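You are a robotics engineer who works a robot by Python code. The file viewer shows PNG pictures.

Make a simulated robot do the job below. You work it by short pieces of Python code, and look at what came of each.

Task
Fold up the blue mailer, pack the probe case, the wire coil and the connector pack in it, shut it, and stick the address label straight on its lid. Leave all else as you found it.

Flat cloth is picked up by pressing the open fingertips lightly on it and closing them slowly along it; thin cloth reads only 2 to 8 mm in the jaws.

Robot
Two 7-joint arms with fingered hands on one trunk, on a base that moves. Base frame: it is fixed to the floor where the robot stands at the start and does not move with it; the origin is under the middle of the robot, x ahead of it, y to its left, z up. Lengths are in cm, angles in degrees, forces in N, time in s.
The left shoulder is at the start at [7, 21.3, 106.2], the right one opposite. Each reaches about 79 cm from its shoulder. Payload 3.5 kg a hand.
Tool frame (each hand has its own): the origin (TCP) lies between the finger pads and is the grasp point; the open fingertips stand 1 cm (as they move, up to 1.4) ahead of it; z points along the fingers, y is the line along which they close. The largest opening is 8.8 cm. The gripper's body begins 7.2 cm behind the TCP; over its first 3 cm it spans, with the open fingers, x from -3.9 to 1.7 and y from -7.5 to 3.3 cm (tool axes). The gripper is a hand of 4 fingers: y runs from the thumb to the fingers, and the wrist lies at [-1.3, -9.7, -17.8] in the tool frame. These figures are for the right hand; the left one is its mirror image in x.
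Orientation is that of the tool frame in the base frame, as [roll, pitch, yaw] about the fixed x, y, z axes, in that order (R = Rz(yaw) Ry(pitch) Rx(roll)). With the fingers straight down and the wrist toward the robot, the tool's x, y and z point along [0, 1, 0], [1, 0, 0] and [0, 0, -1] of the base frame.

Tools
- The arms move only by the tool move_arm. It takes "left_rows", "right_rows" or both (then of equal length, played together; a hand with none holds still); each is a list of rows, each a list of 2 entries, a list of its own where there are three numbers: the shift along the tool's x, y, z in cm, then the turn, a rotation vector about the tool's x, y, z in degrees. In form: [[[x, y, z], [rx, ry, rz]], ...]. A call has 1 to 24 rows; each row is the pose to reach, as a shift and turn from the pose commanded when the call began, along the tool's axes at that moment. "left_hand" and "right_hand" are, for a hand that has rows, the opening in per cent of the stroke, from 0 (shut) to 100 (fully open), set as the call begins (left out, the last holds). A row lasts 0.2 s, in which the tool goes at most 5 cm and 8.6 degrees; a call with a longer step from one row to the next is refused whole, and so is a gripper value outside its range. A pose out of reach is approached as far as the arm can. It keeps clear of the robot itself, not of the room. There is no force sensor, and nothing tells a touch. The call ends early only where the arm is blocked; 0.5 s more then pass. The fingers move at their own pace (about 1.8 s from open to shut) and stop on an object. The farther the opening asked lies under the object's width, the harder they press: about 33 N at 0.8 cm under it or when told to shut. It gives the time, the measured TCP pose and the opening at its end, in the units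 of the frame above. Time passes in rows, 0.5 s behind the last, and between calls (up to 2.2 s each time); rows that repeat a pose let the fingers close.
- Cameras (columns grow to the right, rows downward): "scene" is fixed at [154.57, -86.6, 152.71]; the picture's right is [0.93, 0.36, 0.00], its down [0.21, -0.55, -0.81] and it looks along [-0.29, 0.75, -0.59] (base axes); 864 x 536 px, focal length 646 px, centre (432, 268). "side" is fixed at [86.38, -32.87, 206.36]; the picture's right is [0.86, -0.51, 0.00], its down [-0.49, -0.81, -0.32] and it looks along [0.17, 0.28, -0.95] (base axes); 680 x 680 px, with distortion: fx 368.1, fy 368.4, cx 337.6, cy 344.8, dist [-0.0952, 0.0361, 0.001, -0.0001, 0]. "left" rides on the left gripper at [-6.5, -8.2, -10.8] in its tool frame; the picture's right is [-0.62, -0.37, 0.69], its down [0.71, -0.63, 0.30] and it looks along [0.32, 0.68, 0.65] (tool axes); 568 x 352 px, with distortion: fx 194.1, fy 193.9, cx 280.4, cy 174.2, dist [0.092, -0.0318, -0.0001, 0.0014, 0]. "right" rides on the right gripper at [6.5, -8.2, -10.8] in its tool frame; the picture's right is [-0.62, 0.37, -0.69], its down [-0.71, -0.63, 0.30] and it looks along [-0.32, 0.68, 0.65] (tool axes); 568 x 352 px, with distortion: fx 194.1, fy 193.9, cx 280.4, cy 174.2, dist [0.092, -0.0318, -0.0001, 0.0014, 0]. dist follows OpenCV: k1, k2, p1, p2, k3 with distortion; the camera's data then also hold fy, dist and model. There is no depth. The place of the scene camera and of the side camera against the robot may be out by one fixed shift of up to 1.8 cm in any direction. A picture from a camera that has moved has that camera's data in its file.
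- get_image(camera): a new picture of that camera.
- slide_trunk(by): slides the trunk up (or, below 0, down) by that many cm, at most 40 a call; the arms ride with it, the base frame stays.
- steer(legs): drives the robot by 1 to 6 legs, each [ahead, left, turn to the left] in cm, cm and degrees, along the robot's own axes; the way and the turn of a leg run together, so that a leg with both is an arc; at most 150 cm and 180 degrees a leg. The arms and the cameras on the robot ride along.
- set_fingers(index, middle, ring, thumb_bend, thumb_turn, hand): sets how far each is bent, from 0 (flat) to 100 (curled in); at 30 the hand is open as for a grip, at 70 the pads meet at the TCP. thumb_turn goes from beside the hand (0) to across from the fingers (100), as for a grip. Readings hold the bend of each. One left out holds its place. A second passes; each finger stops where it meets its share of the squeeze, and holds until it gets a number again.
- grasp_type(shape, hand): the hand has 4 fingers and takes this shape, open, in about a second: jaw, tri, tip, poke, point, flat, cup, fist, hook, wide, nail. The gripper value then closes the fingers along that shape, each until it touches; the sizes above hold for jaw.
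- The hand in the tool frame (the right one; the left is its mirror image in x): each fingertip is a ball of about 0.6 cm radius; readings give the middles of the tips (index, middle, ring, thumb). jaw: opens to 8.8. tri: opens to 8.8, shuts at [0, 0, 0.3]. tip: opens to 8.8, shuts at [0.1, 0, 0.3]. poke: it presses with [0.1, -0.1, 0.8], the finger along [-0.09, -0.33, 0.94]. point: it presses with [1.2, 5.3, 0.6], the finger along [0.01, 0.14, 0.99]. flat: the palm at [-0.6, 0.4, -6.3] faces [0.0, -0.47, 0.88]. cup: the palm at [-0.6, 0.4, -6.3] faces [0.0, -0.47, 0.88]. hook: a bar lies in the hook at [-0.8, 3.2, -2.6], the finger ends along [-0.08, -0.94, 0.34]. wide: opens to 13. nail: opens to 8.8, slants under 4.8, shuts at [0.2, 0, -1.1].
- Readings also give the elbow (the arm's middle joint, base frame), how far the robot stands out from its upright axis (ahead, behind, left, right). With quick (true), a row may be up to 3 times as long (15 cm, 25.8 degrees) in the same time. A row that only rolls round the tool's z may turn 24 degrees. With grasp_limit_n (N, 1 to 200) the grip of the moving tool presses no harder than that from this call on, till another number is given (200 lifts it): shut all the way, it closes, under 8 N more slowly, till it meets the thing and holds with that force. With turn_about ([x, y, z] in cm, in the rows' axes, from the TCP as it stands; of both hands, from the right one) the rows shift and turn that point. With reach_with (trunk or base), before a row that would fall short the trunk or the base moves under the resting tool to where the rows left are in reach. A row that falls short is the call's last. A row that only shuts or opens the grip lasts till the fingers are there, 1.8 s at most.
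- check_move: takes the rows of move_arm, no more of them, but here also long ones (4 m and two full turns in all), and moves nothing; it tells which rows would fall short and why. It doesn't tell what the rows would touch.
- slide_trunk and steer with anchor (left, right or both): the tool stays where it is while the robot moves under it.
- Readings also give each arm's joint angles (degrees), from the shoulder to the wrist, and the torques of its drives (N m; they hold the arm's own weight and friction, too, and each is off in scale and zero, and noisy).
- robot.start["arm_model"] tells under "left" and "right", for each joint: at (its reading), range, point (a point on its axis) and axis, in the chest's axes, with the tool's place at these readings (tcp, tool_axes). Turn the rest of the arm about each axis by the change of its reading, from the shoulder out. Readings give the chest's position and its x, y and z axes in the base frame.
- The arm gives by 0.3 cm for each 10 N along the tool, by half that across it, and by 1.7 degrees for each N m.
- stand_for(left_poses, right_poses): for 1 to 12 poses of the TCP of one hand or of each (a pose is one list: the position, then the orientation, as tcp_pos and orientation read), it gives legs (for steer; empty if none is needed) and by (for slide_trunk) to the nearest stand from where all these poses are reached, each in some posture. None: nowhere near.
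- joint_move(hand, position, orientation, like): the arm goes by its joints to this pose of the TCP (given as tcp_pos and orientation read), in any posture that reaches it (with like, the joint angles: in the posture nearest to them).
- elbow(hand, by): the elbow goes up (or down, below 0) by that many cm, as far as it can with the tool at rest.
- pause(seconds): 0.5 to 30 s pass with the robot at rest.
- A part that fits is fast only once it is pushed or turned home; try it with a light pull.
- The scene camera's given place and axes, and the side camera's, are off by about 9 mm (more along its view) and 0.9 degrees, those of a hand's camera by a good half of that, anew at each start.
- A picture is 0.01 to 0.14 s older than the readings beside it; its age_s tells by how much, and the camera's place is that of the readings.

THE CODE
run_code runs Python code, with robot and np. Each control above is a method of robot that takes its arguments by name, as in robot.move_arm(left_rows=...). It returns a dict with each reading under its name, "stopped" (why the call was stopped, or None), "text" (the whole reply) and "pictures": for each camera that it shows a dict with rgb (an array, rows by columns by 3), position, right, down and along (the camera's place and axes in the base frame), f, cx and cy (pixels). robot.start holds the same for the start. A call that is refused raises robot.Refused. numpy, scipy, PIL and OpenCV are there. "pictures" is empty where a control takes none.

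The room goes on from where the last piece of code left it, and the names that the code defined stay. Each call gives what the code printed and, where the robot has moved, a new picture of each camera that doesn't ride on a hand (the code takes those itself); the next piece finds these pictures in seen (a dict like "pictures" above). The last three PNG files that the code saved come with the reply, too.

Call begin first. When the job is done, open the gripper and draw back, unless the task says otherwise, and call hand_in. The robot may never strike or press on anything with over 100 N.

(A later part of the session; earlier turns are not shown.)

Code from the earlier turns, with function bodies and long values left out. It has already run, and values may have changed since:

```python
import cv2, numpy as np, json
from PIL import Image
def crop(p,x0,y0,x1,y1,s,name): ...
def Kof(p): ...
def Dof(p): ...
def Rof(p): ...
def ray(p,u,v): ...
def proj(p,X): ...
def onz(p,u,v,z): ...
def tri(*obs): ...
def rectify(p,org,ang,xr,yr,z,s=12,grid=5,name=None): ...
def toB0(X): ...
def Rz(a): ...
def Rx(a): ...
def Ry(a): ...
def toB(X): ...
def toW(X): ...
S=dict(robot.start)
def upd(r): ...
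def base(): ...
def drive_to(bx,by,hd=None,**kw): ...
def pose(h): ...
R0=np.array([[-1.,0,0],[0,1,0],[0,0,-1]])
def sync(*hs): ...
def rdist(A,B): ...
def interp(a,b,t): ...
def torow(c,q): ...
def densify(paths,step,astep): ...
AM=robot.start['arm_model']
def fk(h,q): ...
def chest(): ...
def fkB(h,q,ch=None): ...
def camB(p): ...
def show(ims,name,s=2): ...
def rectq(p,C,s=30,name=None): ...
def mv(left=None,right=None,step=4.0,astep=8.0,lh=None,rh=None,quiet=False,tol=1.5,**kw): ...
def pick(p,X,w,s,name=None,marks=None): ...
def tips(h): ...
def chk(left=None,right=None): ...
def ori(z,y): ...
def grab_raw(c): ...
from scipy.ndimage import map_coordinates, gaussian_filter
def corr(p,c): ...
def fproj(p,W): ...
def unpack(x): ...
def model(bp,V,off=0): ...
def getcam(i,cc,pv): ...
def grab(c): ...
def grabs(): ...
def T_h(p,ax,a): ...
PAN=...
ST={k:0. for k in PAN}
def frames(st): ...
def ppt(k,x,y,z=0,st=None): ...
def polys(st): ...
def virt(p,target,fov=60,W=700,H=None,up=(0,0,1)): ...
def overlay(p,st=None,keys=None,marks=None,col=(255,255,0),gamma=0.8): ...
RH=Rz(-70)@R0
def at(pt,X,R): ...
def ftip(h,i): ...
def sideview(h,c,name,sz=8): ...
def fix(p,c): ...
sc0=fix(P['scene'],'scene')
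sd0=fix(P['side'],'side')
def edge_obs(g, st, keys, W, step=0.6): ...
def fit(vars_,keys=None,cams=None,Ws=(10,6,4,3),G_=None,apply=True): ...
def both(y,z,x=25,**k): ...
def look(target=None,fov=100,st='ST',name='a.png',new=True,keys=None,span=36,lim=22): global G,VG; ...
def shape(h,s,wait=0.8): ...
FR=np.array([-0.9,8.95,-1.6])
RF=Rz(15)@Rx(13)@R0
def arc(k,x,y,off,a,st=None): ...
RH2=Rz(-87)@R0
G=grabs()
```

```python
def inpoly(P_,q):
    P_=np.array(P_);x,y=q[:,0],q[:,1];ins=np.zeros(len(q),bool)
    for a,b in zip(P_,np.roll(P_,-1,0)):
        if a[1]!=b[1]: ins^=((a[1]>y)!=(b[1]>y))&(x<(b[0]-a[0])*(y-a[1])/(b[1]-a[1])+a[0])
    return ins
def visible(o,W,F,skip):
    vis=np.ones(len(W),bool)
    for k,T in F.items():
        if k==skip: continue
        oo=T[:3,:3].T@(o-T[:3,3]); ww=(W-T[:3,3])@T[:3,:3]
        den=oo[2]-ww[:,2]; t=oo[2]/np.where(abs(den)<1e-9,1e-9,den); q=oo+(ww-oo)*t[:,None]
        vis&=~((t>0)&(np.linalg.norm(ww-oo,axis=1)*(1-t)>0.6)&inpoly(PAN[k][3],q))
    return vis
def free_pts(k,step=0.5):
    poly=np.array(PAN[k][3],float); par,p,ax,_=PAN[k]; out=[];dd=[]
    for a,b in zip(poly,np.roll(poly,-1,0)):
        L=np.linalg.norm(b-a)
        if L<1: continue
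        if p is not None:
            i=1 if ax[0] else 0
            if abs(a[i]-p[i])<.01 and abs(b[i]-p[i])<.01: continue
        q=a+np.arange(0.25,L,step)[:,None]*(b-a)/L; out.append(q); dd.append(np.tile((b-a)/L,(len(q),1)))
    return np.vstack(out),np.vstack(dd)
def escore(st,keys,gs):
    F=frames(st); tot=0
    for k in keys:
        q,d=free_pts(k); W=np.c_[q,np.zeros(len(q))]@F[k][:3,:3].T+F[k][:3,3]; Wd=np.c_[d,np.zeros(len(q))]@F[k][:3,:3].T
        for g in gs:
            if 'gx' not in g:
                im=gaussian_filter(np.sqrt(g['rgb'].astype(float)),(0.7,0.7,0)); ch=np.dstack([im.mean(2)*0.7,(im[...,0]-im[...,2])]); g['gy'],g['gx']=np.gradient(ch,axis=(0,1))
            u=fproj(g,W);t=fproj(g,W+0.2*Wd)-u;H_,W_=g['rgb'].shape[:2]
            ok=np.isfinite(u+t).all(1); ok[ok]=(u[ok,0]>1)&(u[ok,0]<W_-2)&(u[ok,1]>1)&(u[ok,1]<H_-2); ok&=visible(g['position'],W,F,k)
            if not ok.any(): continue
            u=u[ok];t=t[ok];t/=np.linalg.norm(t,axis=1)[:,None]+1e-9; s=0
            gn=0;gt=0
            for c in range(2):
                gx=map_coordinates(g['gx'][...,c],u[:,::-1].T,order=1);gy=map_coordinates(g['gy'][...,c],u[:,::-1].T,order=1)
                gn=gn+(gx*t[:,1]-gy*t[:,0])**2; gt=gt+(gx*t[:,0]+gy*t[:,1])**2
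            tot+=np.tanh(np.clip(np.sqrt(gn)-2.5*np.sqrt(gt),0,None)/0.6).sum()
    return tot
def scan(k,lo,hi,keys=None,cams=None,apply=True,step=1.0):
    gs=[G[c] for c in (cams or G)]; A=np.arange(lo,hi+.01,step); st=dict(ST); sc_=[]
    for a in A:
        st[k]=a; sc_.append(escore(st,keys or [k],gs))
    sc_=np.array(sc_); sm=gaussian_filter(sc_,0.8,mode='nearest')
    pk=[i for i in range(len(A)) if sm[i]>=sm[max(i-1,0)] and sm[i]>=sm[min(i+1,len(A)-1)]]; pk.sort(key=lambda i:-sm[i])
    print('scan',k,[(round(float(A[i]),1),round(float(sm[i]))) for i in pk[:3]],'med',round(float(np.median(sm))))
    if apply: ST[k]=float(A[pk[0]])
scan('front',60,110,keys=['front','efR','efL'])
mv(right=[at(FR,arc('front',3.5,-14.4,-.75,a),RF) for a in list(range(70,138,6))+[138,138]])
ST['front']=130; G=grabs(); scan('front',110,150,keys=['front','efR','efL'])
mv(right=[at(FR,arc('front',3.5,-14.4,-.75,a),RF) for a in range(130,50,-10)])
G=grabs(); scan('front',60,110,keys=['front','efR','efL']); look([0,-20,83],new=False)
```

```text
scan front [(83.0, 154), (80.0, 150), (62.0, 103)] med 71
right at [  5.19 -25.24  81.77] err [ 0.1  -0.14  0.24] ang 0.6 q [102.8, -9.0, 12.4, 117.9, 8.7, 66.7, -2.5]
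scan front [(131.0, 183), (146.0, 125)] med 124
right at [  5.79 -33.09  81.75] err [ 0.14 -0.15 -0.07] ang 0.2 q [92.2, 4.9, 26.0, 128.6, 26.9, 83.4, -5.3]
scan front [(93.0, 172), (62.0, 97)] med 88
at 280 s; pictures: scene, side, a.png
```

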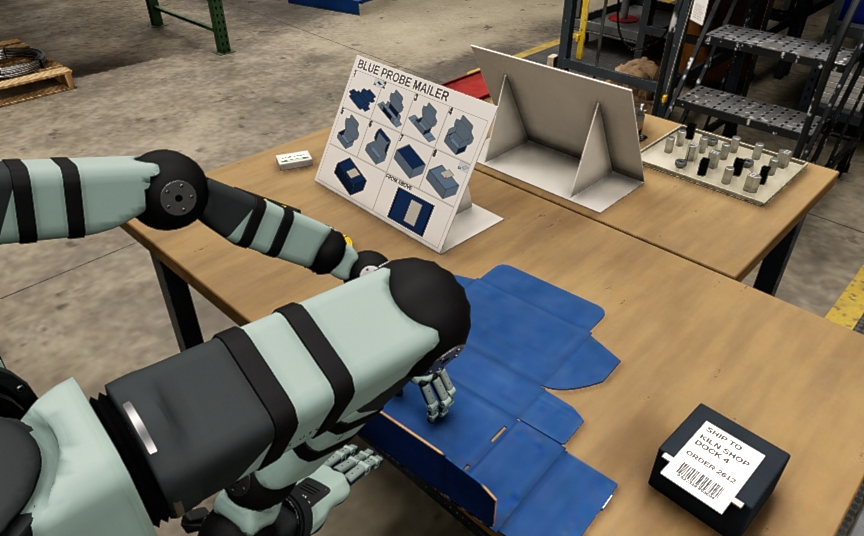

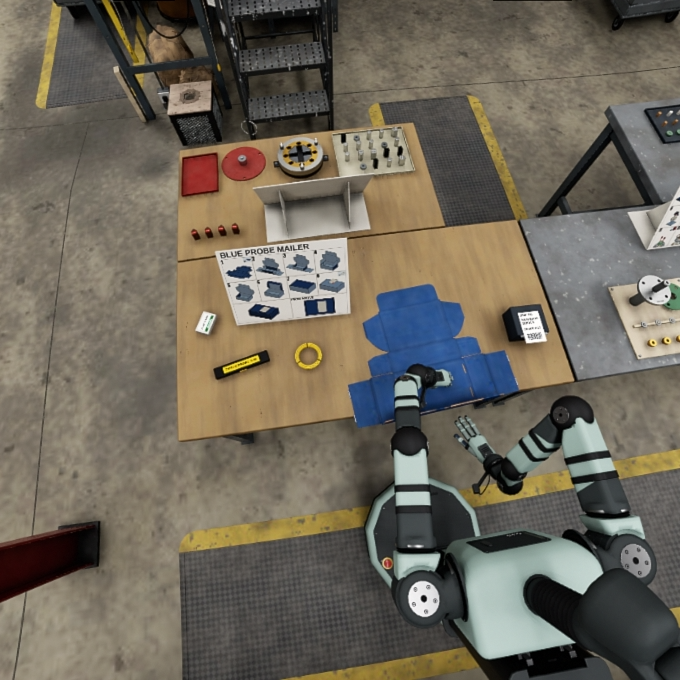

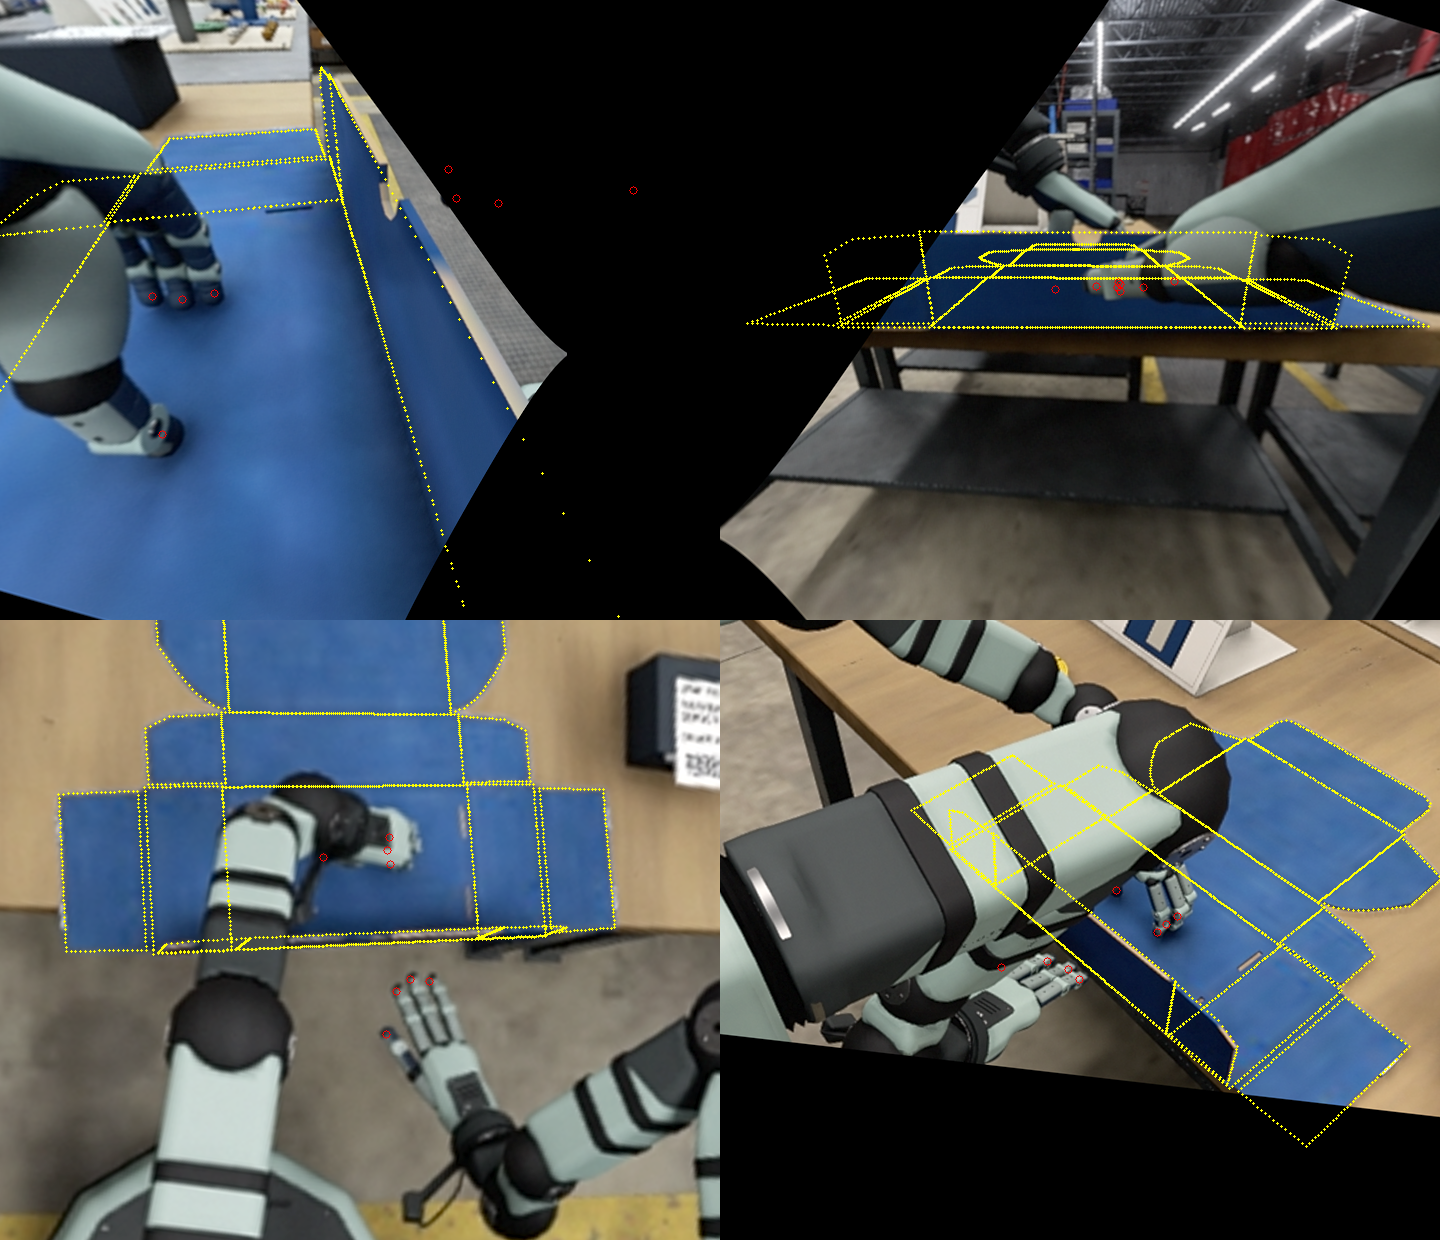

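```python
ST['front']=92
def caps(a,b,r,r2=None,n=None):
    a,b=np.array(a,float),np.array(b,float); n=n or max(2,int(np.linalg.norm(b-a)/(0.8*r))+1)
    return np.c_[np.linspace(a,b,n),np.linspace(r,r2 or r,n)]
def twolink(a,b,l1,l2,out):
    d=b-a;L=np.linalg.norm(d);d=d/L
    if L>=l1+l2: return a+d*L*l1/(l1+l2)
    x=(L*L+l1*l1-l2*l2)/(2*L); o=np.array(out,float);o-=d*(o@d);o/=np.linalg.norm(o); return a+d*x+o*np.sqrt(max(l1*l1-x*x,0))
def hand_spheres(h,ft=None):
    ft=np.array(ft if ft is not None else S[h+'_fingertips'],float).copy(); m=np.array([-1,1,1.]) if h=='left' else np.ones(3); ft*=m
    parts={}
    parts['palm']=np.vstack([caps((x,1.0,-7.7),(x*0.7-0.35,-5,-11.8),1.45,1.9) for x in (0.2,-1.0,-2.3)])
    parts['wrist']=np.vstack([caps((-1.26,-6.3,-13.3),(-1.26,-9.7,-17.8),3.0,3.7,3)])
    parts['cam']=np.vstack([[[6.8,-8.8,-11.4,1.9]],caps((0.5,-6.3,-13.3),(6.8,-8.8,-11.8),0.9)])
    for i,(nm,mc) in enumerate((('index',(0.5,2.3,-7.0)),('middle',(-0.95,2.6,-6.8)),('ring',(-2.4,2.3,-7.1)))):
        mc=np.array(mc); d=ft[i]-mc; L=np.linalg.norm(d); out=np.array([0,d[2],-d[1]])
        l1=4.0+(0.4 if i==1 else 0)
        if L>5.5:
            j=twolink(mc,ft[i],l1,3.5,out); parts[nm]=np.vstack([caps(mc,j,0.75,0.65),caps(j,ft[i],0.65,0.6)])
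        else:
            j1=mc+[0,0.3,4.4]; j2=twolink(j1,ft[i],2.4,1.5,[0,0,1]); parts[nm]=np.vstack([caps(mc,j1,.7),caps(j1,j2,.65),caps(j2,ft[i],.6)])
    c=np.array([0.2,-1.6,-8.0]); j=twolink(c,ft[3],4.2,4.8,[0.3,-1,-0.3]); k=twolink(j,ft[3],3.1,1.9,[0.3,-1,0.2])
    parts['thumb']=np.vstack([caps(c,j,1.6,1.1),caps(j,k,0.85,0.75),caps(k,ft[3],0.7,0.6)])
    for k in parts: parts[k][:,:3]*=m
    return parts
def ik(h,p,R,q0,ch=None,it=40):
    ch=ch or chest(); c,Rc=ch; pt=Rc.T@(np.array(p)-c); Rt=Rc.T@R; m=AM[h]; lo,hi=np.array(m['range']).T; q=np.clip(np.array(q0,float),lo+2,hi-2)
    P0=np.array(m['point']);A0=np.array(m['axis']);A0=A0/np.linalg.norm(A0,axis=1)[:,None];at_=np.array(m['at'])
    for _ in range(it):
        R_=np.eye(3);t=np.zeros(3);pts=np.zeros((7,3));ax=np.zeros((7,3))
        for i in range(7):
            pts[i]=R_@P0[i]+t;a=ax[i]=R_@A0[i]; Q=cv2.Rodrigues(a*np.radians(q[i]-at_[i]))[0]; R_=Q@R_; t=Q@(t-pts[i])+pts[i]
        pe=R_@np.array(m['tcp'])+t; Re=R_@np.array(m['tool_axes']).T
        e=np.r_[pt-pe,20*cv2.Rodrigues(Rt@Re.T)[0].ravel()]
        if np.linalg.norm(e)<0.05: break
        J=np.vstack([np.cross(ax,pe-pts).T,20*ax.T]); w=np.ones(7)
        for _2 in range(3):
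            dq=np.degrees(w*((J*w).T@np.linalg.solve((J*w)@(J*w).T+1.0*np.eye(6),e)))
            blk=((q+dq>hi-2)&(dq>0)&(q>hi-3))|((q+dq<lo+2)&(dq<0)&(q<lo+3))
            if not (blk&(w>0)).any(): break
            w[blk]=0
        q=np.clip(q+dq*min(1,20/(abs(dq).max()+1e-9)),lo+2,hi-2)
    return q,np.linalg.norm(e),pts@Rc.T+c
def world_spheres(h,p,R,ft=None,pts=None):
    W={k:np.c_[v[:,:3]@R.T+p,v[:,3]] for k,v in hand_spheres(h,ft).items()}
    if pts is not None:
        W['fore']=np.vstack([caps(pts[5],pts[4],3.5,4.2,3),caps(pts[4],pts[3],3.8,4.5)]); W['upper']=caps(pts[3],pts[1],5.5,5.5)
    return W
def cur_spheres(h): return world_spheres(h,*pose(h),pts=fkB(h,S[h+'_joint angles'])[2])
def dpoly(k,T,X):
    q=(X-T[:3,3])@T[:3,:3]; P_=np.array(PAN[k][3],float); d2=np.full(len(q),1e9)
    for a,b in zip(P_,np.roll(P_,-1,0)):
        t=np.clip((q[:,:2]-a)@(b-a)/((b-a)@(b-a)),0,1); d2=np.minimum(d2,((q[:,:2]-a-t[:,None]*(b-a))**2).sum(1))
    d2[inpoly(P_,q)]=0; return np.sqrt(d2+q[:,2]**2)-0.1
def dbox(X,lo,hi): return np.linalg.norm(np.maximum(0,np.maximum(np.array(lo)-X,X-np.array(hi))),axis=1)
OBST={'table':((-90,-18.8,76),(52,120,80.1)),'disp':((31,-3,80),(44,14,90)),'sign':((-67,18.5,80),(-23,40,107))}
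def clear(W,st=None,other=None,thr=1.0):
    F=frames(st or ST); out=[]
    for part,sp in W.items():
        X,r=sp[:,:3],sp[:,3]
        for k,T in F.items():
            d=(dpoly(k,T,X)-r).min()
            if d<thr: out.append((round(float(d),1),part,k))
        for k,(lo,hi) in OBST.items():
            d=(dbox(X,lo,hi)-r).min()
            if d<thr: out.append((round(float(d),1),part,k))
        if other:
            for k,o in other.items():
                d=(np.linalg.norm(X[:,None]-o[None,:,:3],axis=2)-r[:,None]-o[None,:,3]).min()
                if d<thr+1: out.append((round(float(d),1),part,'other_'+k))
    return sorted(out)
def draw_sph(g,Ws):
    im=overlay(g)
    for W in Ws:
        for sp in W.values():
            u=fproj(g,sp[:,:3]); z=(sp[:,:3]-g['position'])@g['along']
            for a,zz,r in zip(u,z,sp[:,3]):
                if np.isfinite(a).all() and zz>3: cv2.circle(im,(int(a[0]),int(a[1])),int(r*g['f']/zz),(255,255,0),1)
    return im
mv(left=([-14,-14,92],RH),right=at(FR,[16,-20,94],Rz(60)@R0)); G=grabs()
Ws=[cur_spheres('left'),cur_spheres('right')]
Image.fromarray(np.vstack([draw_sph(virt(G['scene'],[-18,-16,100],36,1000,700),Ws[:1]),draw_sph(virt(G['side'],[10,-22,100],40,1000,600),Ws)])).save('a.png')
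tri_disp=[tri((sc0,*a),(sd0,*b))[0] for a,b in [((701,404),(510.5,306.5)),((790,455),(540.5,304)),((661,451),(518,335))]]; print(np.array(tri_disp))
```

```text
left at [-14.   -14.04  92.17] err [-0.   -0.04  0.17] ang 0.4 q [116.4, -0.9, -9.4, 84.5, -45.3, -12.3, -55.0]
right at [ 23.36 -25.25  92.49] err [0.06 0.   0.09] ang 0.1 q [129.9, 23.1, -20.9, 113.5, -40.3, -8.9, -83.1]
[[31.79 10.   87.68]
 [43.28  9.51 87.72]
 [31.58 -0.58 87.31]]
at 284 s; pictures: scene, side, a.png
```

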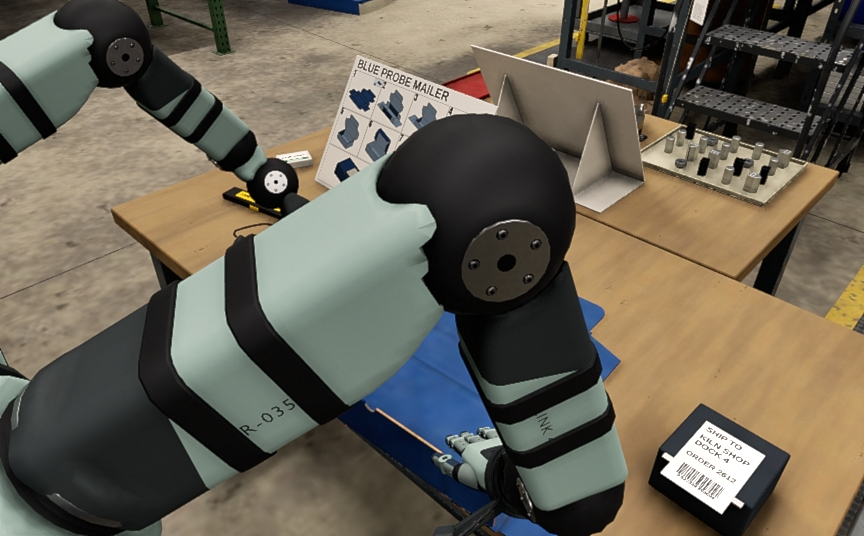

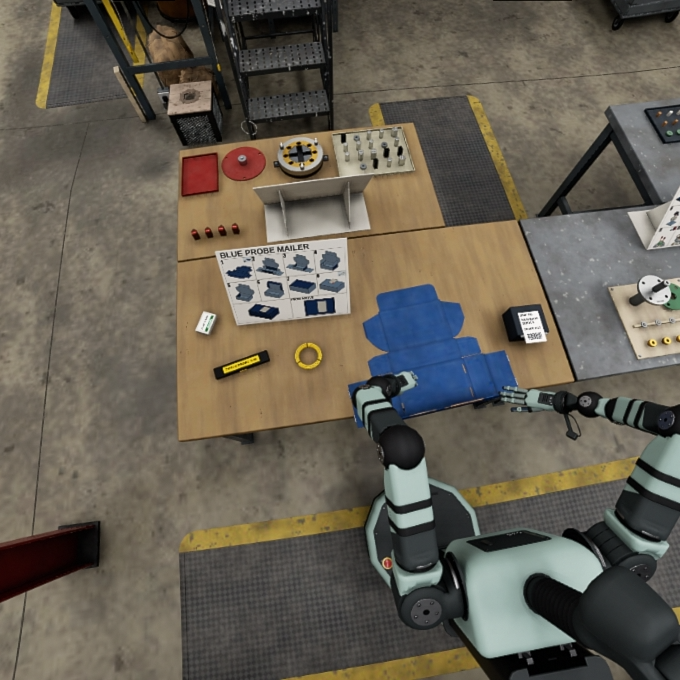

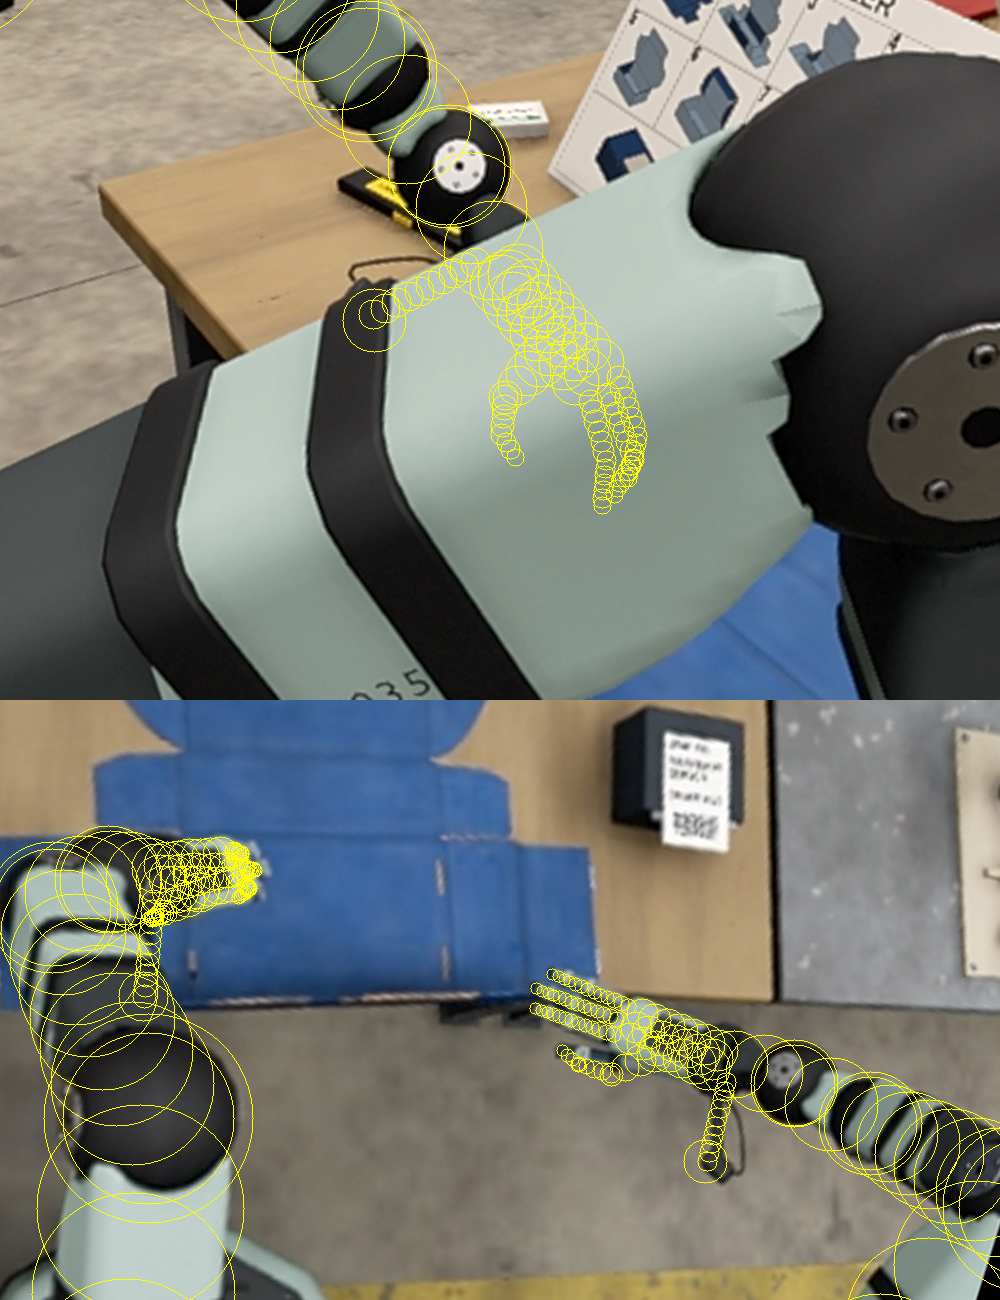

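```python
OBST['disp']=((31.3,-3.5,80),(43.6,10.3,88.0))
SH={'flat':[[0.9,7.9,-1.7],[-0.9,8.95,-1.6],[-2.75,8.2,-1.9],[3.4,4.7,-3.9]],
    'jaw':[[0.5,4.9,0.2],[-0.9,5,0.3],[-2.3,5,0],[0,-5,0.1]],
    'shut':[[0.5,0.6,0.3],[-0.9,0.6,0.3],[-2.3,0.6,0],[0,-0.7,0.3]],
    'claw':[[0.5,4.9,0.2],[-0.9,5,0.3],[-2.3,5,0],[3.4,3.84,-4.5]],
    'thumb':[[0.35,-0.58,-4.75],[-0.81,-0.46,-4.76],[-2.12,-0.82,-5.27],[0,-5.05,0.1]],
    'point':[[1.11,4.9,0.2],[-0.79,-0.61,-4.84],[-2.09,-0.82,-5.31],[1.47,2.62,-2.33]]}
def sh(h,n): return np.array(SH[n])*([-1,1,1] if h=='left' else 1)
def HR(h,yaw,pitch=0,roll=0):
    # yaw: toward the robot's middle for +; pitch +: flatter; roll +: thumb/camera side up
    s=1 if h=='right' else -1
    return Rz(s*yaw)@Rx(pitch)@Ry(s*roll)@R0
def chest_at(bx,by,hd,z=122.5): 
    R=Rz(hd)@Ry(1.7); return np.array([bx,by,z])+Rz(hd)@np.array([3.,0,0]),R
def margin(h,q): lo,hi=np.array(AM[h]['range']).T; return np.minimum(q-lo,hi-q).min()
st2=dict(ST); st2.update(x=-5,y=-14.5,th=0)
for yaw,pitch,roll in [(90,13,0),(80,13,0),(80,5,0),(70,0,0),(80,13,15),(70,5,15)]:
  for hx,hy in [(-6,0),(-3,-1),(-6,2)]:
    R=HR('left',yaw,pitch,roll); p,_=at(sh('left','flat')[1],ppt('bottom',hx,hy,0.45,st2),R)
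    s=dict(st2);s['back']=134
    q,e,pts=ik('left',p,R,S['left_joint angles'],chest_at(-3,-66,90))
    print(yaw,pitch,roll,hx,hy,round(e,1),round(margin('left',q)),[c for c in clear(world_spheres('left',p,R,sh('left','flat'),pts),s) if c[2] not in('bottom','table')][:4])
```

```text
90 13 0 -6 0 0.0 19 [(0.2, 'palm', 'ebL'), (0.5, 'palm', 'flL'), (0.8, 'thumb', 'soL')]
90 13 0 -3 -1 0.0 21 [(-0.4, 'wrist', 'flL'), (-0.3, 'palm', 'flL'), (0.2, 'cam', 'efL'), (0.9, 'palm', 'lid')]
90 13 0 -6 2 0.0 19 [(-1.6, 'palm', 'ebL'), (-0.5, 'ring', 'ebL'), (-0.2, 'ring', 'back'), (0.4, 'palm', 'flL')]
80 13 0 -6 0 0.0 22 []
80 13 0 -3 -1 0.0 24 [(-0.0, 'wrist', 'flL'), (0.2, 'thumb', 'front'), (0.4, 'cam', 'efL'), (0.7, 'thumb', 'efL')]
80 13 0 -6 2 0.0 22 [(-0.1, 'palm', 'ebL'), (0.5, 'palm', 'flL'), (0.5, 'ring', 'ebL'), (0.7, 'ring', 'back')]
80 5 0 -6 0 0.0 28 [(-0.5, 'palm', 'flL'), (0.1, 'wrist', 'flL')]
80 5 0 -3 -1 0.0 28 [(-2.2, 'wrist', 'flL'), (-0.8, 'palm', 'flL'), (0.2, 'thumb', 'front'), (0.6, 'fore', 'flL')]
80 5 0 -6 2 0.0 29 [(-1.0, 'palm', 'flL'), (-0.3, 'palm', 'ebL'), (-0.2, 'ring', 'flL'), (-0.1, 'ring', 'back')]
70 0 0 -6 0 0.0 27 [(-1.2, 'wrist', 'flL'), (-0.6, 'palm', 'flL'), (-0.0, 'thumb', 'efL'), (-0.0, 'thumb', 'front')]
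70 0 0 -3 -1 0.0 24 [(-2.9, 'wrist', 'flL'), (-1.0, 'thumb', 'front'), (-0.8, 'fore', 'flL'), (-0.1, 'palm', 'flL')]
70 0 0 -6 2 0.0 28 [(-1.8, 'palm', 'flL'), (-1.4, 'wrist', 'flL'), (0.1, 'ring', 'flL'), (0.3, 'cam', 'flL')]
80 13 15 -6 0 0.0 20 [(0.4, 'palm', 'ebL')]
80 13 15 -3 -1 0.0 22 [(0.0, 'wrist', 'flL'), (0.3, 'palm', 'flL'), (0.4, 'cam', 'efL')]
80 13 15 -6 2 0.0 21 [(-1.5, 'palm', 'ebL'), (-0.1, 'ring', 'ebL'), (0.3, 'ring', 'back'), (0.5, 'palm', 'flL')]
70 5 15 -6 0 0.0 29 [(0.2, 'palm', 'flL'), (0.5, 'wrist', 'flL'), (1.0, 'thumb', 'efL')]
70 5 15 -3 -1 0.0 31 [(-1.8, 'wrist', 'flL'), (-0.3, 'palm', 'flL'), (-0.0, 'thumb', 'front')]
70 5 15 -6 2 0.0 29 [(-0.5, 'palm', 'flL'), (-0.3, 'palm', 'ebL'), (0.1, 'ring', 'ebL'), (0.3, 'ring', 'back')]
at 284 s; pictures: none, as the robot has not moved
```

```python
import itertools,time
t0=time.time(); res_=[]
def push_pose(h,shp,R,k,x,y,st,fingers=(0,1,2),side=-1):
    # place so that the foremost of the given fingertips touches panel k at (x,y) on its outer (side=-1) face
    T=frames(st)[k]; n=T[:3,2]*(-side); f=np.array(shp)[list(fingers)]; i=np.argmax((f@R.T)@n)
    return at(f[i],ppt(k,x,y,side*0.7,st),R)
for shp in ('flat','claw'):
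  for yaw,pitch,roll in itertools.product((80,95,110,125),(-20,0,15,30),(-20,0,25,50,80)):
    R=HR('right',yaw,pitch,roll); worst=9
    for a in (80,105,134):
        s=dict(st2);s['back']=a
        p,_=push_pose('right',sh('right',shp),R,'back',1,14.6,s)
        W=world_spheres('right',p,R,sh('right',shp)); 
        c=[c for c in clear(W,s,thr=3) if not(c[1] in('index','middle','ring') and c[2] in('back','lid'))]
        worst=min(worst,c[0][0] if c else 3)
        if worst<0.5: break
    if worst>=0.5:
        out=[]
        for bs in ((-3,-62,90),(5,-58,105)):
            ms=[]
            q=np.array([100,40,30,90,0,0,-70.])
            for a in (80,134):
                s['back']=a; p,_=push_pose('right',sh('right',shp),R,'back',1,14.6,s)
                q,e,pts=ik('right',p,R,q,chest_at(*bs)); ms.append(round(margin('right',q)) if e<0.2 else -1)
            out.append(ms)
        print(shp,yaw,pitch,roll,worst,out,q.round())
print(time.time()-t0)
```

```text
flat 95 -20 80 1.2 [[-1, -1], [-1, -1]] [  65.    2.   48.    4.   -5. -113.  -31.]
flat 95 0 80 1.5 [[-1, -1], [-1, -1]] [  60.    4.   56.    4.    0. -113.  -52.]
flat 110 -20 80 1.6 [[-1, -1], [-1, -1]] [  68.   -2.   37.    4.    0. -113.  -43.]
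flat 110 0 50 0.6 [[-1, -1], [-1, 9]] [  69.    3.   36.   11.    0. -105.  -79.]
flat 110 0 80 2.2 [[-1, -1], [-1, -1]] [  63.    1.   47.    4.    0. -113.  -57.]
flat 110 15 50 1.0 [[-1, -1], [-1, -1]] [  62.    3.   46.    4.    0. -112.  -89.]
flat 110 30 50 1.3 [[-1, -1], [-1, -1]] [  65.   14.   54.   28.   -0. -103.  -97.]
flat 125 -20 80 1.9 [[-1, -1], [-1, -1]] [  70.   -7.   26.    4.    0. -113.  -53.]
flat 125 0 50 1.3 [[-1, -1], [-1, -1]] [  69.   -3.   27.    4.    0. -113.  -87.]
flat 125 0 80 2.8 [[-1, -1], [-1, -1]] [  66.   -4.   36.    4.    0. -113.  -65.]
flat 125 15 25 0.7 [[-1, -1], [-1, -1]] [  73.    6.   39.   24.   -0.  -91. -108.]
flat 125 15 50 1.9 [[-1, -1], [-1, -1]] [  73.    5.   37.   25.   -0. -104.  -95.]
flat 125 30 25 1.2 [[-1, -1], [-1, -1]] [  67.   10.   51.   24.   -0.  -97. -114.]
flat 125 30 50 1.4 [[-1, -1], [-1, -1]] [  68.    8.   46.   24.   -0. -104. -102.]
claw 80 -20 80 2.7 [[-1, -1], [-1, 2]] [  57.    5.   71.    4.  -52. -110.   19.]
claw 80 0 80 2.6 [[-1, -1], [-1, 2]] [  55.    6.   75.    4.  -26. -110.  -22.]
claw 95 -20 80 3 [[-1, -1], [-1, -1]] [  65.   -1.   48.    4.    0. -113.  -34.]
claw 95 0 50 0.6 [[-1, -1], [-1, 2]] [  60.    4.   57.    4.  -56. -105.  -17.]
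claw 95 0 80 3 [[-1, -1], [-1, -1]] [  61.    2.   58.    4.    0. -113.  -50.]
claw 95 15 50 0.9 [[-1, -1], [-1, 2]] [  58.    5.   64.    4.  -35. -105.  -47.]
claw 95 30 50 1.2 [[-1, -1], [-1, -1]] [  58.    5.   66.    5.    0. -107.  -90.]
claw 110 -20 80 3 [[-1, -1], [-1, -1]] [  68.   -5.   39.    4.    0. -113.  -41.]
claw 110 0 50 1.1 [[-1, -1], [-1, -1]] [  68.   -3.   38.    4.    0. -107.  -75.]
claw 110 0 80 3 [[-1, -1], [-1, -1]] [  64.   -2.   50.    4.    0. -113.  -54.]
claw 110 15 50 1.6 [[-1, -1], [-1, -1]] [  64.   -0.   48.    4.    0. -111.  -84.]
claw 110 30 50 2.1 [[-1, -1], [-1, -1]] [  61.    3.   58.    7.    0. -113.  -93.]
claw 125 -20 80 2.5 [[-1, -1], [-1, -1]] [  70.  -10.   28.    4.    0. -113.  -50.]
claw 125 0 50 1.1 [[-1, -1], [-1, -1]] [  70.   -7.   29.    4.    0. -113.  -83.]
claw 125 0 80 3 [[-1, -1], [-1, -1]] [  67.   -6.   39.    5.    0. -113.  -62.]
claw 125 15 50 1.9 [[-1, -1], [-1, -1]] [  67.   -4.   39.    4.    0. -113.  -91.]
claw 125 30 25 0.8 [[-1, -1], [-1, -1]] [  65.    2.   52.    8.    0. -105. -111.]
claw 125 30 50 2.7 [[-1, -1], [-1, -1]] [  63.   -2.   48.    4.    0. -113.  -98.]
16.26980495452881
at 284 s; pictures: none, as the robot has not moved
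```

```python
st2.update(x=-5,y=-14.5,th=-15,back=0)
RB=Rz(st2['th'])
for bs in ((5,-54,100,118),(8,-52,110,118),(12,-50,120,118),(5,-54,100,110),(10,-52,112,112)):
    ch=chest_at(*bs); print('base',bs)
    R=RB@HR('left',80,13); p,_=at(sh('left','flat')[1],ppt('bottom',-6,0,0.45,st2),R)
    q,e,pts=ik('left',p,R,[100,20,0,90,-30,0,-70],ch); print('  L',round(e,1),round(margin('left',q)),q.round())
    for shp,o in (('claw',(95,15,50)),('claw',(110,15,50)),('claw',(80,0,80)),('flat',(110,15,50))):
        R=RB@HR('right',*o); q=np.array([80,30,40,60,-20,-60,-60.]); ms=[]
        for a in (70,100,134):
            s=dict(st2);s['back']=a; p,_=push_pose('right',sh('right',shp),R,'back',0,14.6,s)
            q,e,pts=ik('right',p,R,q,ch); c=[c for c in clear(world_spheres('right',p,R,sh('right',shp),pts),s,thr=0.5) if not(c[1] in('index','middle','ring') and c[2] in('back','lid'))]
            ms.append((round(margin('right',q)) if e<0.2 else -1,c[:1]))
        print('  R',shp,o,ms,q.round())
```

```text
base (5, -54, 100, 118)
  L 0.0 29 [ 96.  18.  -4.  77. -55. -36. -98.]
  R claw (95, 15, 50) [(42, [(0.0, 'thumb', 'lid')]), (49, []), (51, [])] [ 86.  28.  41.  78. -24. -54. -58.]
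  R claw (110, 15, 50) [(-1, [(-3.4, 'fore', 'flR')]), (28, []), (40, [])] [ 82.  20.  52.  61.  -0. -75. -76.]
  R claw (80, 0, 80) [(36, []), (47, []), (55, [])] [ 73.  35.  61.  78. -13. -60. -35.]
  R flat (110, 15, 50) [(-1, [(-2.5, 'fore', 'flR')]), (29, []), (40, [])] [ 81.  24.  49.  63.  -1. -75. -80.]
base (8, -52, 110, 118)
  L 0.0 30 [ 92.  13.   2.  68. -54. -43. -95.]
  R claw (95, 15, 50) [(55, [(0.0, 'thumb', 'lid')]), (61, []), (53, [])] [ 89.  39.  37.  91. -23. -44. -63.]
  R claw (110, 15, 50) [(33, []), (43, []), (53, [])] [ 87.  30.  37.  76. -27. -62. -60.]
  R claw (80, 0, 80) [(49, []), (57, []), (53, [])] [ 72.  47.  59.  91. -15. -50. -38.]
  R flat (110, 15, 50) [(34, []), (43, []), (53, [])] [ 86.  33.  32.  77. -29. -62. -64.]
base (12, -50, 120, 118)
  L 0.0 30 [ 86.   8.  10.  52. -54. -57. -92.]
  R claw (95, 15, 50) [(59, [(0.0, 'thumb', 'lid')]), (51, []), (43, [])] [ 91.  49.  34. 101. -23. -35. -67.]
  R claw (110, 15, 50) [(46, []), (54, []), (56, [])] [ 91.  40.  34.  88. -24. -52. -64.]
  R claw (80, 0, 80) [(59, []), (52, []), (44, [])] [ 70.  57.  58. 100. -18. -42. -41.]
  R flat (110, 15, 50) [(46, []), (54, []), (54, [])] [ 89.  43.  29.  90. -26. -53. -69.]
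base (5, -54, 100, 110)
  L 0.0 31 [112.  19.  -7.  91. -53. -38. -98.]
  R claw (95, 15, 50) [(46, [(0.0, 'thumb', 'lid')]), (54, []), (54, [])] [ 99.  33.  41.  90. -20. -52. -55.]
  R claw (110, 15, 50) [(22, []), (32, []), (43, [])] [ 94.  24.  44.  73. -23. -72. -53.]
  R claw (80, 0, 80) [(44, []), (52, []), (53, [])] [ 83.  41.  62.  91.  -9. -55. -30.]
  R flat (110, 15, 50) [(23, []), (33, []), (44, [])] [ 94.  27.  38.  76. -25. -71. -56.]
base (10, -52, 112, 112)
  L 0.0 30 [102.  13.   2.  73. -54. -48. -93.]
  R claw (95, 15, 50) [(60, [(0.0, 'thumb', 'lid')]), (53, []), (43, [])] [100.  43.  36. 101. -20. -41. -59.]
  R claw (110, 15, 50) [(39, []), (47, []), (56, [])] [ 97.  35.  38.  86. -22. -59. -58.]
  R claw (80, 0, 80) [(55, []), (51, []), (43, [])] [ 81.  52.  58. 101. -13. -45. -34.]
  R flat (110, 15, 50) [(40, []), (47, []), (55, [])] [ 97.  38.  32.  89. -24. -59. -63.]
at 284 s; pictures: none, as the robot has not moved
```

```python
mv(left=([-14,-20,97],Rz(-35)@R0),right=at(FR,[16,-18,98],HR('right',40)))
drive_to(8,-53,110); upd(robot.pause(seconds=1)); sync(); print(chest()[0],pose('left')[0],pose('right')[0],S['left_joint angles'],S['right_joint angles'])
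def plan(h,poses,ft=None,st=None,other=True,thr=1.0,skip=(),q0=None):
    q=np.array(q0 if q0 is not None else S[h+'_joint angles'],float); o=cur_spheres('left' if h=='right' else 'right') if other is True else other
    for i,(p,R) in enumerate(poses):
        q,e,pts=ik(h,p,R,q); s=st[i] if isinstance(st,list) else st
        c=[c for c in clear(world_spheres(h,np.array(p,float),R,ft,pts),s,o,thr) if c[1] not in skip]
        print(i,np.array(p),'e%.1f m%d'%(e,margin(h,q)),q.round().astype(int).tolist(),c[:5])
    return q
G=grabs(); fit(['x','y','th'],keys=['tuck','flL','flR','ebL','ebR','siL','siR']); scan('front',70,110,keys=['front','efR','efL'])
RB=Rz(ST['th']); pg=ppt('front',-3,-13.6)
plan('left',[(pg+[0,0,6],RB@R0),(pg,RB@R0),(pg+[-6,-1,8],Rz(-15)@R0)],sh('left','jaw'))
look(new=False)
```

```text
left at [-14.11 -20.18  97.12] err [-0.11 -0.18  0.12] ang 0.3 q [137.8, -7.8, -3.8, 119.7, -26.7, 15.7, -29.8]
right at [ 21.05 -25.35  96.46] err [-0.02  0.09  0.06] ang 0.2 q [140.7, 19.1, -19.5, 126.8, -32.8, 6.2, -66.2]
base [  8.26 -53.71 109.46]
[  7.6  -49.56 122.52] [-19.19  -9.54  97.06] [15.71 -2.75 96.52] [138.8, -6.7, -4.4, 121.8, -27.8, 16.7, -31.9] [142.3, 18.4, -19.6, 129.1, -32.6, 7.3, -66.5]
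fit {'x': -0.01, 'y': -12.91, 'th': 4.12} rms 0.53 {'siL': 82, 'flR': 112, 'ebL': 50, 'tuck': 141, 'flL': 86, 'ebR': 61, 'siR': 70}
scan front [(89.0, 89), (70.0, 43), (108.0, 34)] med 46
0 [ -2.41 -21.39  91.8 ] e0.0 m2 [117, -21, 56, 138, 73, 38, 54] []
1 [ -2.41 -21.39  85.8 ] e0.0 m3 [98, -19, 50, 129, 81, 49, 50] []
2 [ -8.41 -22.39  93.8 ] e2.1 m2 [80, 31, 90, 142, 82, 43, -20] []
at 290 s; pictures: scene, side, a.png
```

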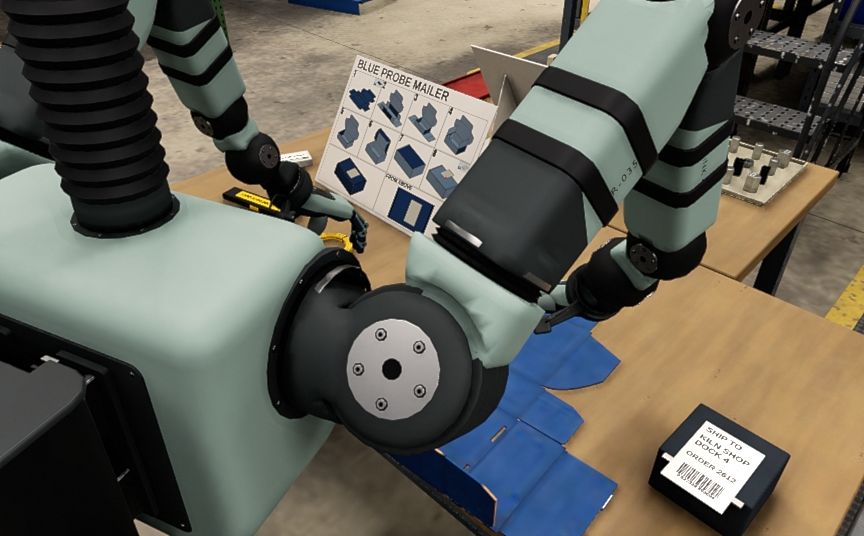

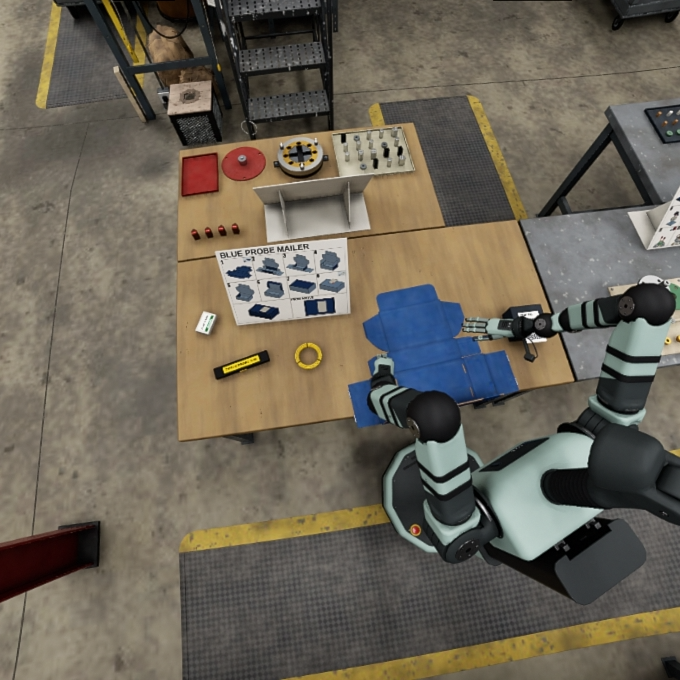

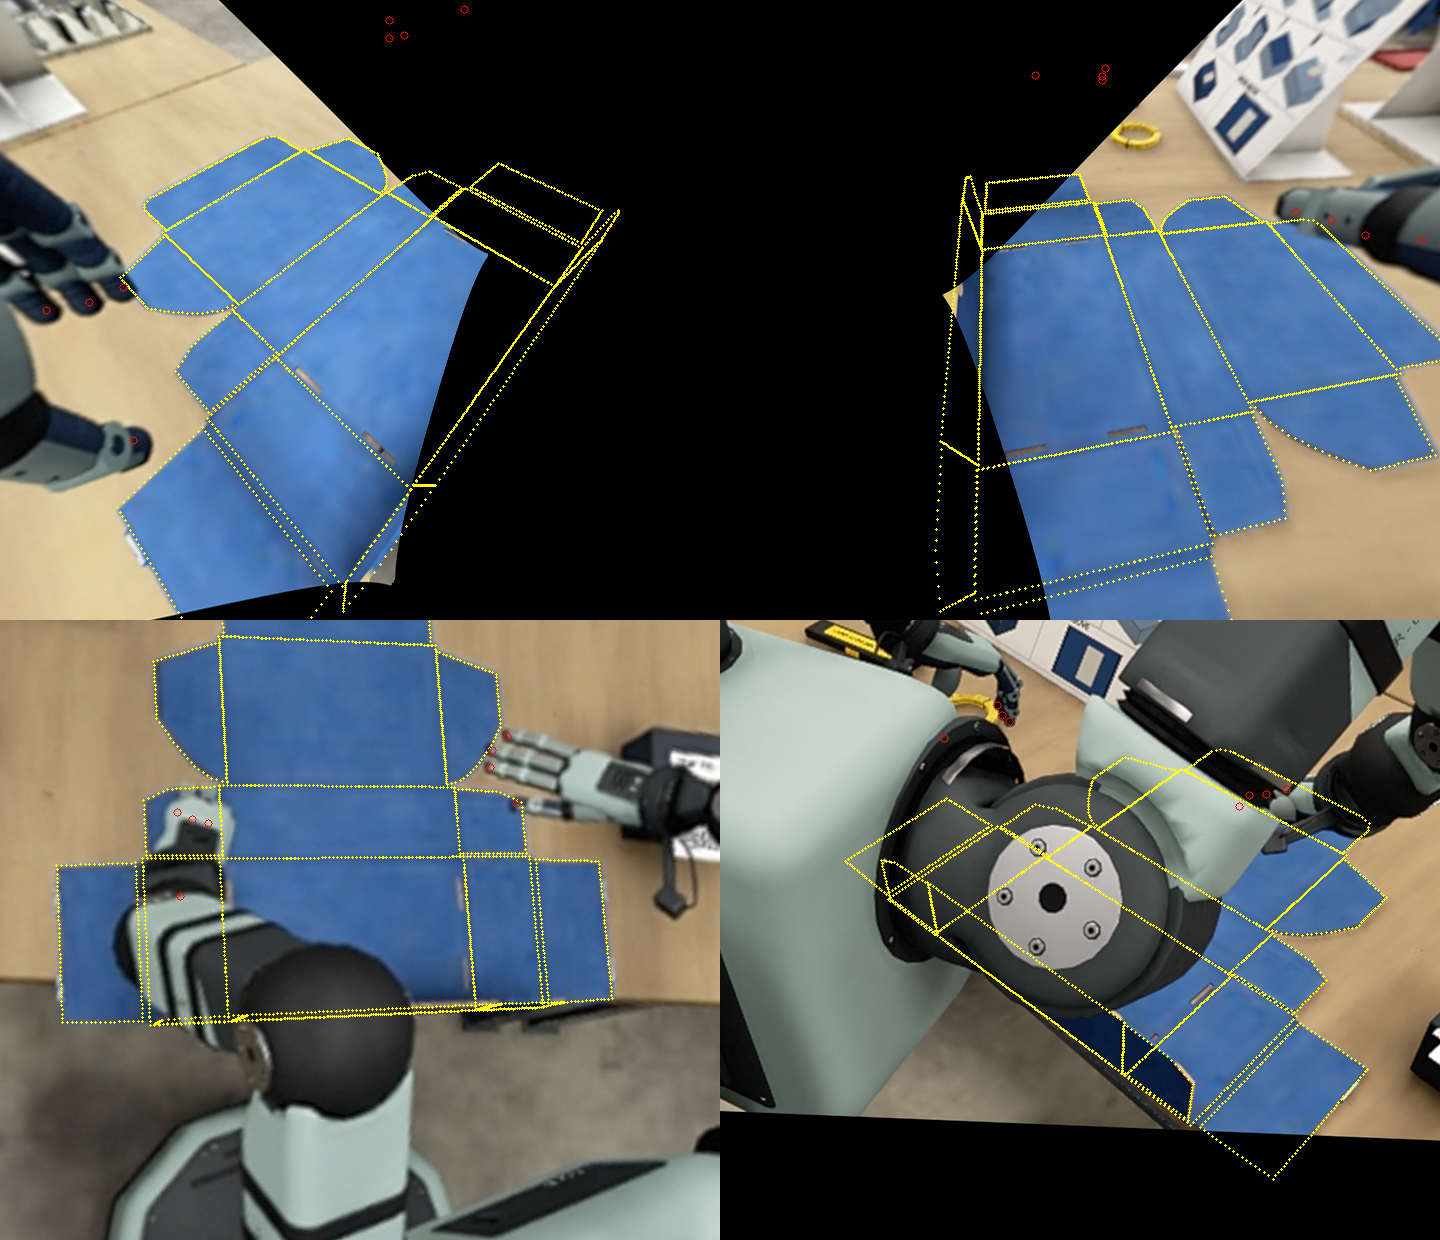

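```python
ST['front']=90
st2=dict(ST); st2.update(x=-7,y=-13,th=-14)
for roll in (25,45):
    print('roll',roll); RG=HR('left',0,0,roll)
    pg=ppt('front',-3,-13.6); pg2=ppt('front',-3,-13.6,0,st2)
    plan('left',[(pg+[-3,0,7],Rz(ST['th'])@RG),(pg,Rz(ST['th'])@RG),(pg2,Rz(st2['th'])@RG),(pg2+[0,0,8],Rz(st2['th'])@RG)],sh('left','jaw'),st=[ST,ST,st2,st2])
for o in ((75,12,0),(60,12,0),(75,15,15)):
    R=Rz(st2['th'])@HR('right',*o); print(o)
    ss_=[];ps=[]
    for a in (10,30,50,70):
        s=dict(st2);s['back']=a; ss_.append(s); ps.append(at(FR,ppt('flR',15.8,25.5,-2.0,s),R))
    plan('right',ps,sh('right','flat'),st=ss_,other=None)
```

```text
roll 25
0 [ -5.42 -21.3   92.8 ] e1.0 m2 [122, -21, -5, 142, -58, 51, -25] []
1 [ -2.42 -21.3   85.8 ] e0.0 m2 [107, -21, 3, 133, -45, 63, -19] []
2 [-11.89 -20.23  85.8 ] e0.0 m13 [104, -10, -22, 122, -71, 29, -47] []
3 [-11.89 -20.23  93.8 ] e0.0 m9 [120, -13, -25, 134, -73, 21, -45] []
roll 45
0 [ -5.42 -21.3   92.8 ] e0.0 m5 [105, 21, 5, 138, -57, 32, -54] []
1 [ -2.42 -21.3   85.8 ] e0.0 m17 [88, 17, 12, 126, -59, 36, -57] [(0.2, 'palm', 'front')]
2 [-11.89 -20.23  85.8 ] e0.0 m31 [100, 22, -1, 111, -53, 1, -47] [(0.2, 'palm', 'front')]
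3 [-11.89 -20.23  93.8 ] e0.0 m19 [118, 22, -6, 124, -51, -1, -44] []
(75, 12, 0)
0 [21.45  3.13 78.01] e0.0 m34 [94, 41, -3, 87, -50, 3, -82] [(-0.8, 'wrist', 'disp'), (-0.6, 'index', 'flR'), (-0.5, 'middle', 'flR'), (0.1, 'ring', 'flR'), (0.6, 'index', 'table')]
1 [21.11  1.77 83.89] e0.0 m36 [110, 42, -11, 102, -48, 3, -85] [(-0.6, 'index', 'flR'), (-0.6, 'middle', 'flR'), (0.5, 'ring', 'flR')]
2 [20.3  -1.46 88.94] e0.0 m27 [124, 41, -20, 117, -47, 5, -90] [(-0.7, 'index', 'flR'), (-0.4, 'middle', 'flR'), (1.0, 'ring', 'flR')]
3 [19.13 -6.17 92.55] e0.0 m12 [133, 39, -27, 132, -48, 9, -97] [(-0.7, 'index', 'flR'), (-0.1, 'middle', 'flR')]
(60, 12, 0)
0 [19.95  1.5  78.01] e0.0 m35 [95, 40, -2, 99, -48, 23, -79] [(-0.7, 'index', 'flR'), (-0.7, 'middle', 'flR'), (0.0, 'thumb', 'flR'), (0.1, 'ring', 'flR'), (0.6, 'index', 'table')]
1 [19.61  0.14 83.89] e0.0 m30 [110, 41, -9, 113, -46, 23, -83] [(-0.6, 'index', 'flR'), (-0.6, 'middle', 'flR'), (0.2, 'ring', 'flR')]
2 [18.81 -3.09 88.94] e0.0 m16 [122, 42, -17, 128, -47, 26, -88] [(-0.7, 'middle', 'flR'), (-0.6, 'index', 'flR'), (0.4, 'ring', 'flR')]
3 [17.63 -7.8  92.55] e0.0 m2 [130, 43, -22, 142, -49, 30, -98] [(-0.7, 'middle', 'flR'), (-0.6, 'index', 'flR'), (0.7, 'ring', 'flR')]
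(75, 15, 15)
0 [21.16  2.85 77.85] e0.0 m30 [84, 45, 7, 70, -54, -18, -68] [(-2.7, 'wrist', 'disp'), (-0.8, 'palm', 'disp'), (-0.4, 'index', 'flR'), (-0.1, 'middle', 'flR'), (-0.0, 'cam', 'disp')]
1 [20.82  1.49 83.73] e0.0 m33 [103, 47, -4, 88, -51, -16, -73] [(-0.6, 'index', 'flR'), (-0.0, 'middle', 'flR')]
2 [20.02 -1.74 88.78] e0.0 m35 [119, 46, -15, 105, -49, -13, -78] [(-0.7, 'index', 'flR'), (0.2, 'middle', 'flR')]
3 [18.84 -6.45 92.39] e0.0 m22 [130, 44, -25, 121, -48, -9, -84] [(-0.7, 'index', 'flR'), (0.6, 'middle', 'flR')]
at 290 s; pictures: none, as the robot has not moved
```

```python
RG=HR('left',0,0,40); RB=Rz(ST['th']); pg=ppt('front',-3.5,-13.9)
mv(left=[(pg+[-6,4,10],Rz(-10)@RG),(pg+[-3,0,6],RB@RG)],lh=45)
mv(left=(pg,RB@RG),step=1.5)
mv(left=[(None,None)]*2,lh=0,grasp_limit_n=15); print(S['left_gripper_width'],S['left_fingertips'])
look(pg)
```

```text
left at [ -5.81 -21.3   92.16] err [0.11 0.04 0.06] ang 0.6 q [107.0, 17.3, 4.2, 139.7, -55.4, 37.4, -53.1]
left at [ -3.03 -21.26  86.2 ] err [-0.12  0.07  0.1 ] ang 0.7 q [92.5, 12.1, 9.1, 129.3, -58.2, 42.9, -55.3]
left at [ -3.04 -21.33  86.16] err [-0.12  0.01  0.06] ang 0.6 q [92.6, 12.1, 9.1, 129.4, -58.3, 42.8, -55.4]
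0.03 [[-0.34, 0.25, 0.31], [0.97, 0.43, 0.34], [2.44, 0.46, 0.01], [0.0, -0.66, 0.18]]
at 297 s; pictures: scene, side, a.png
```

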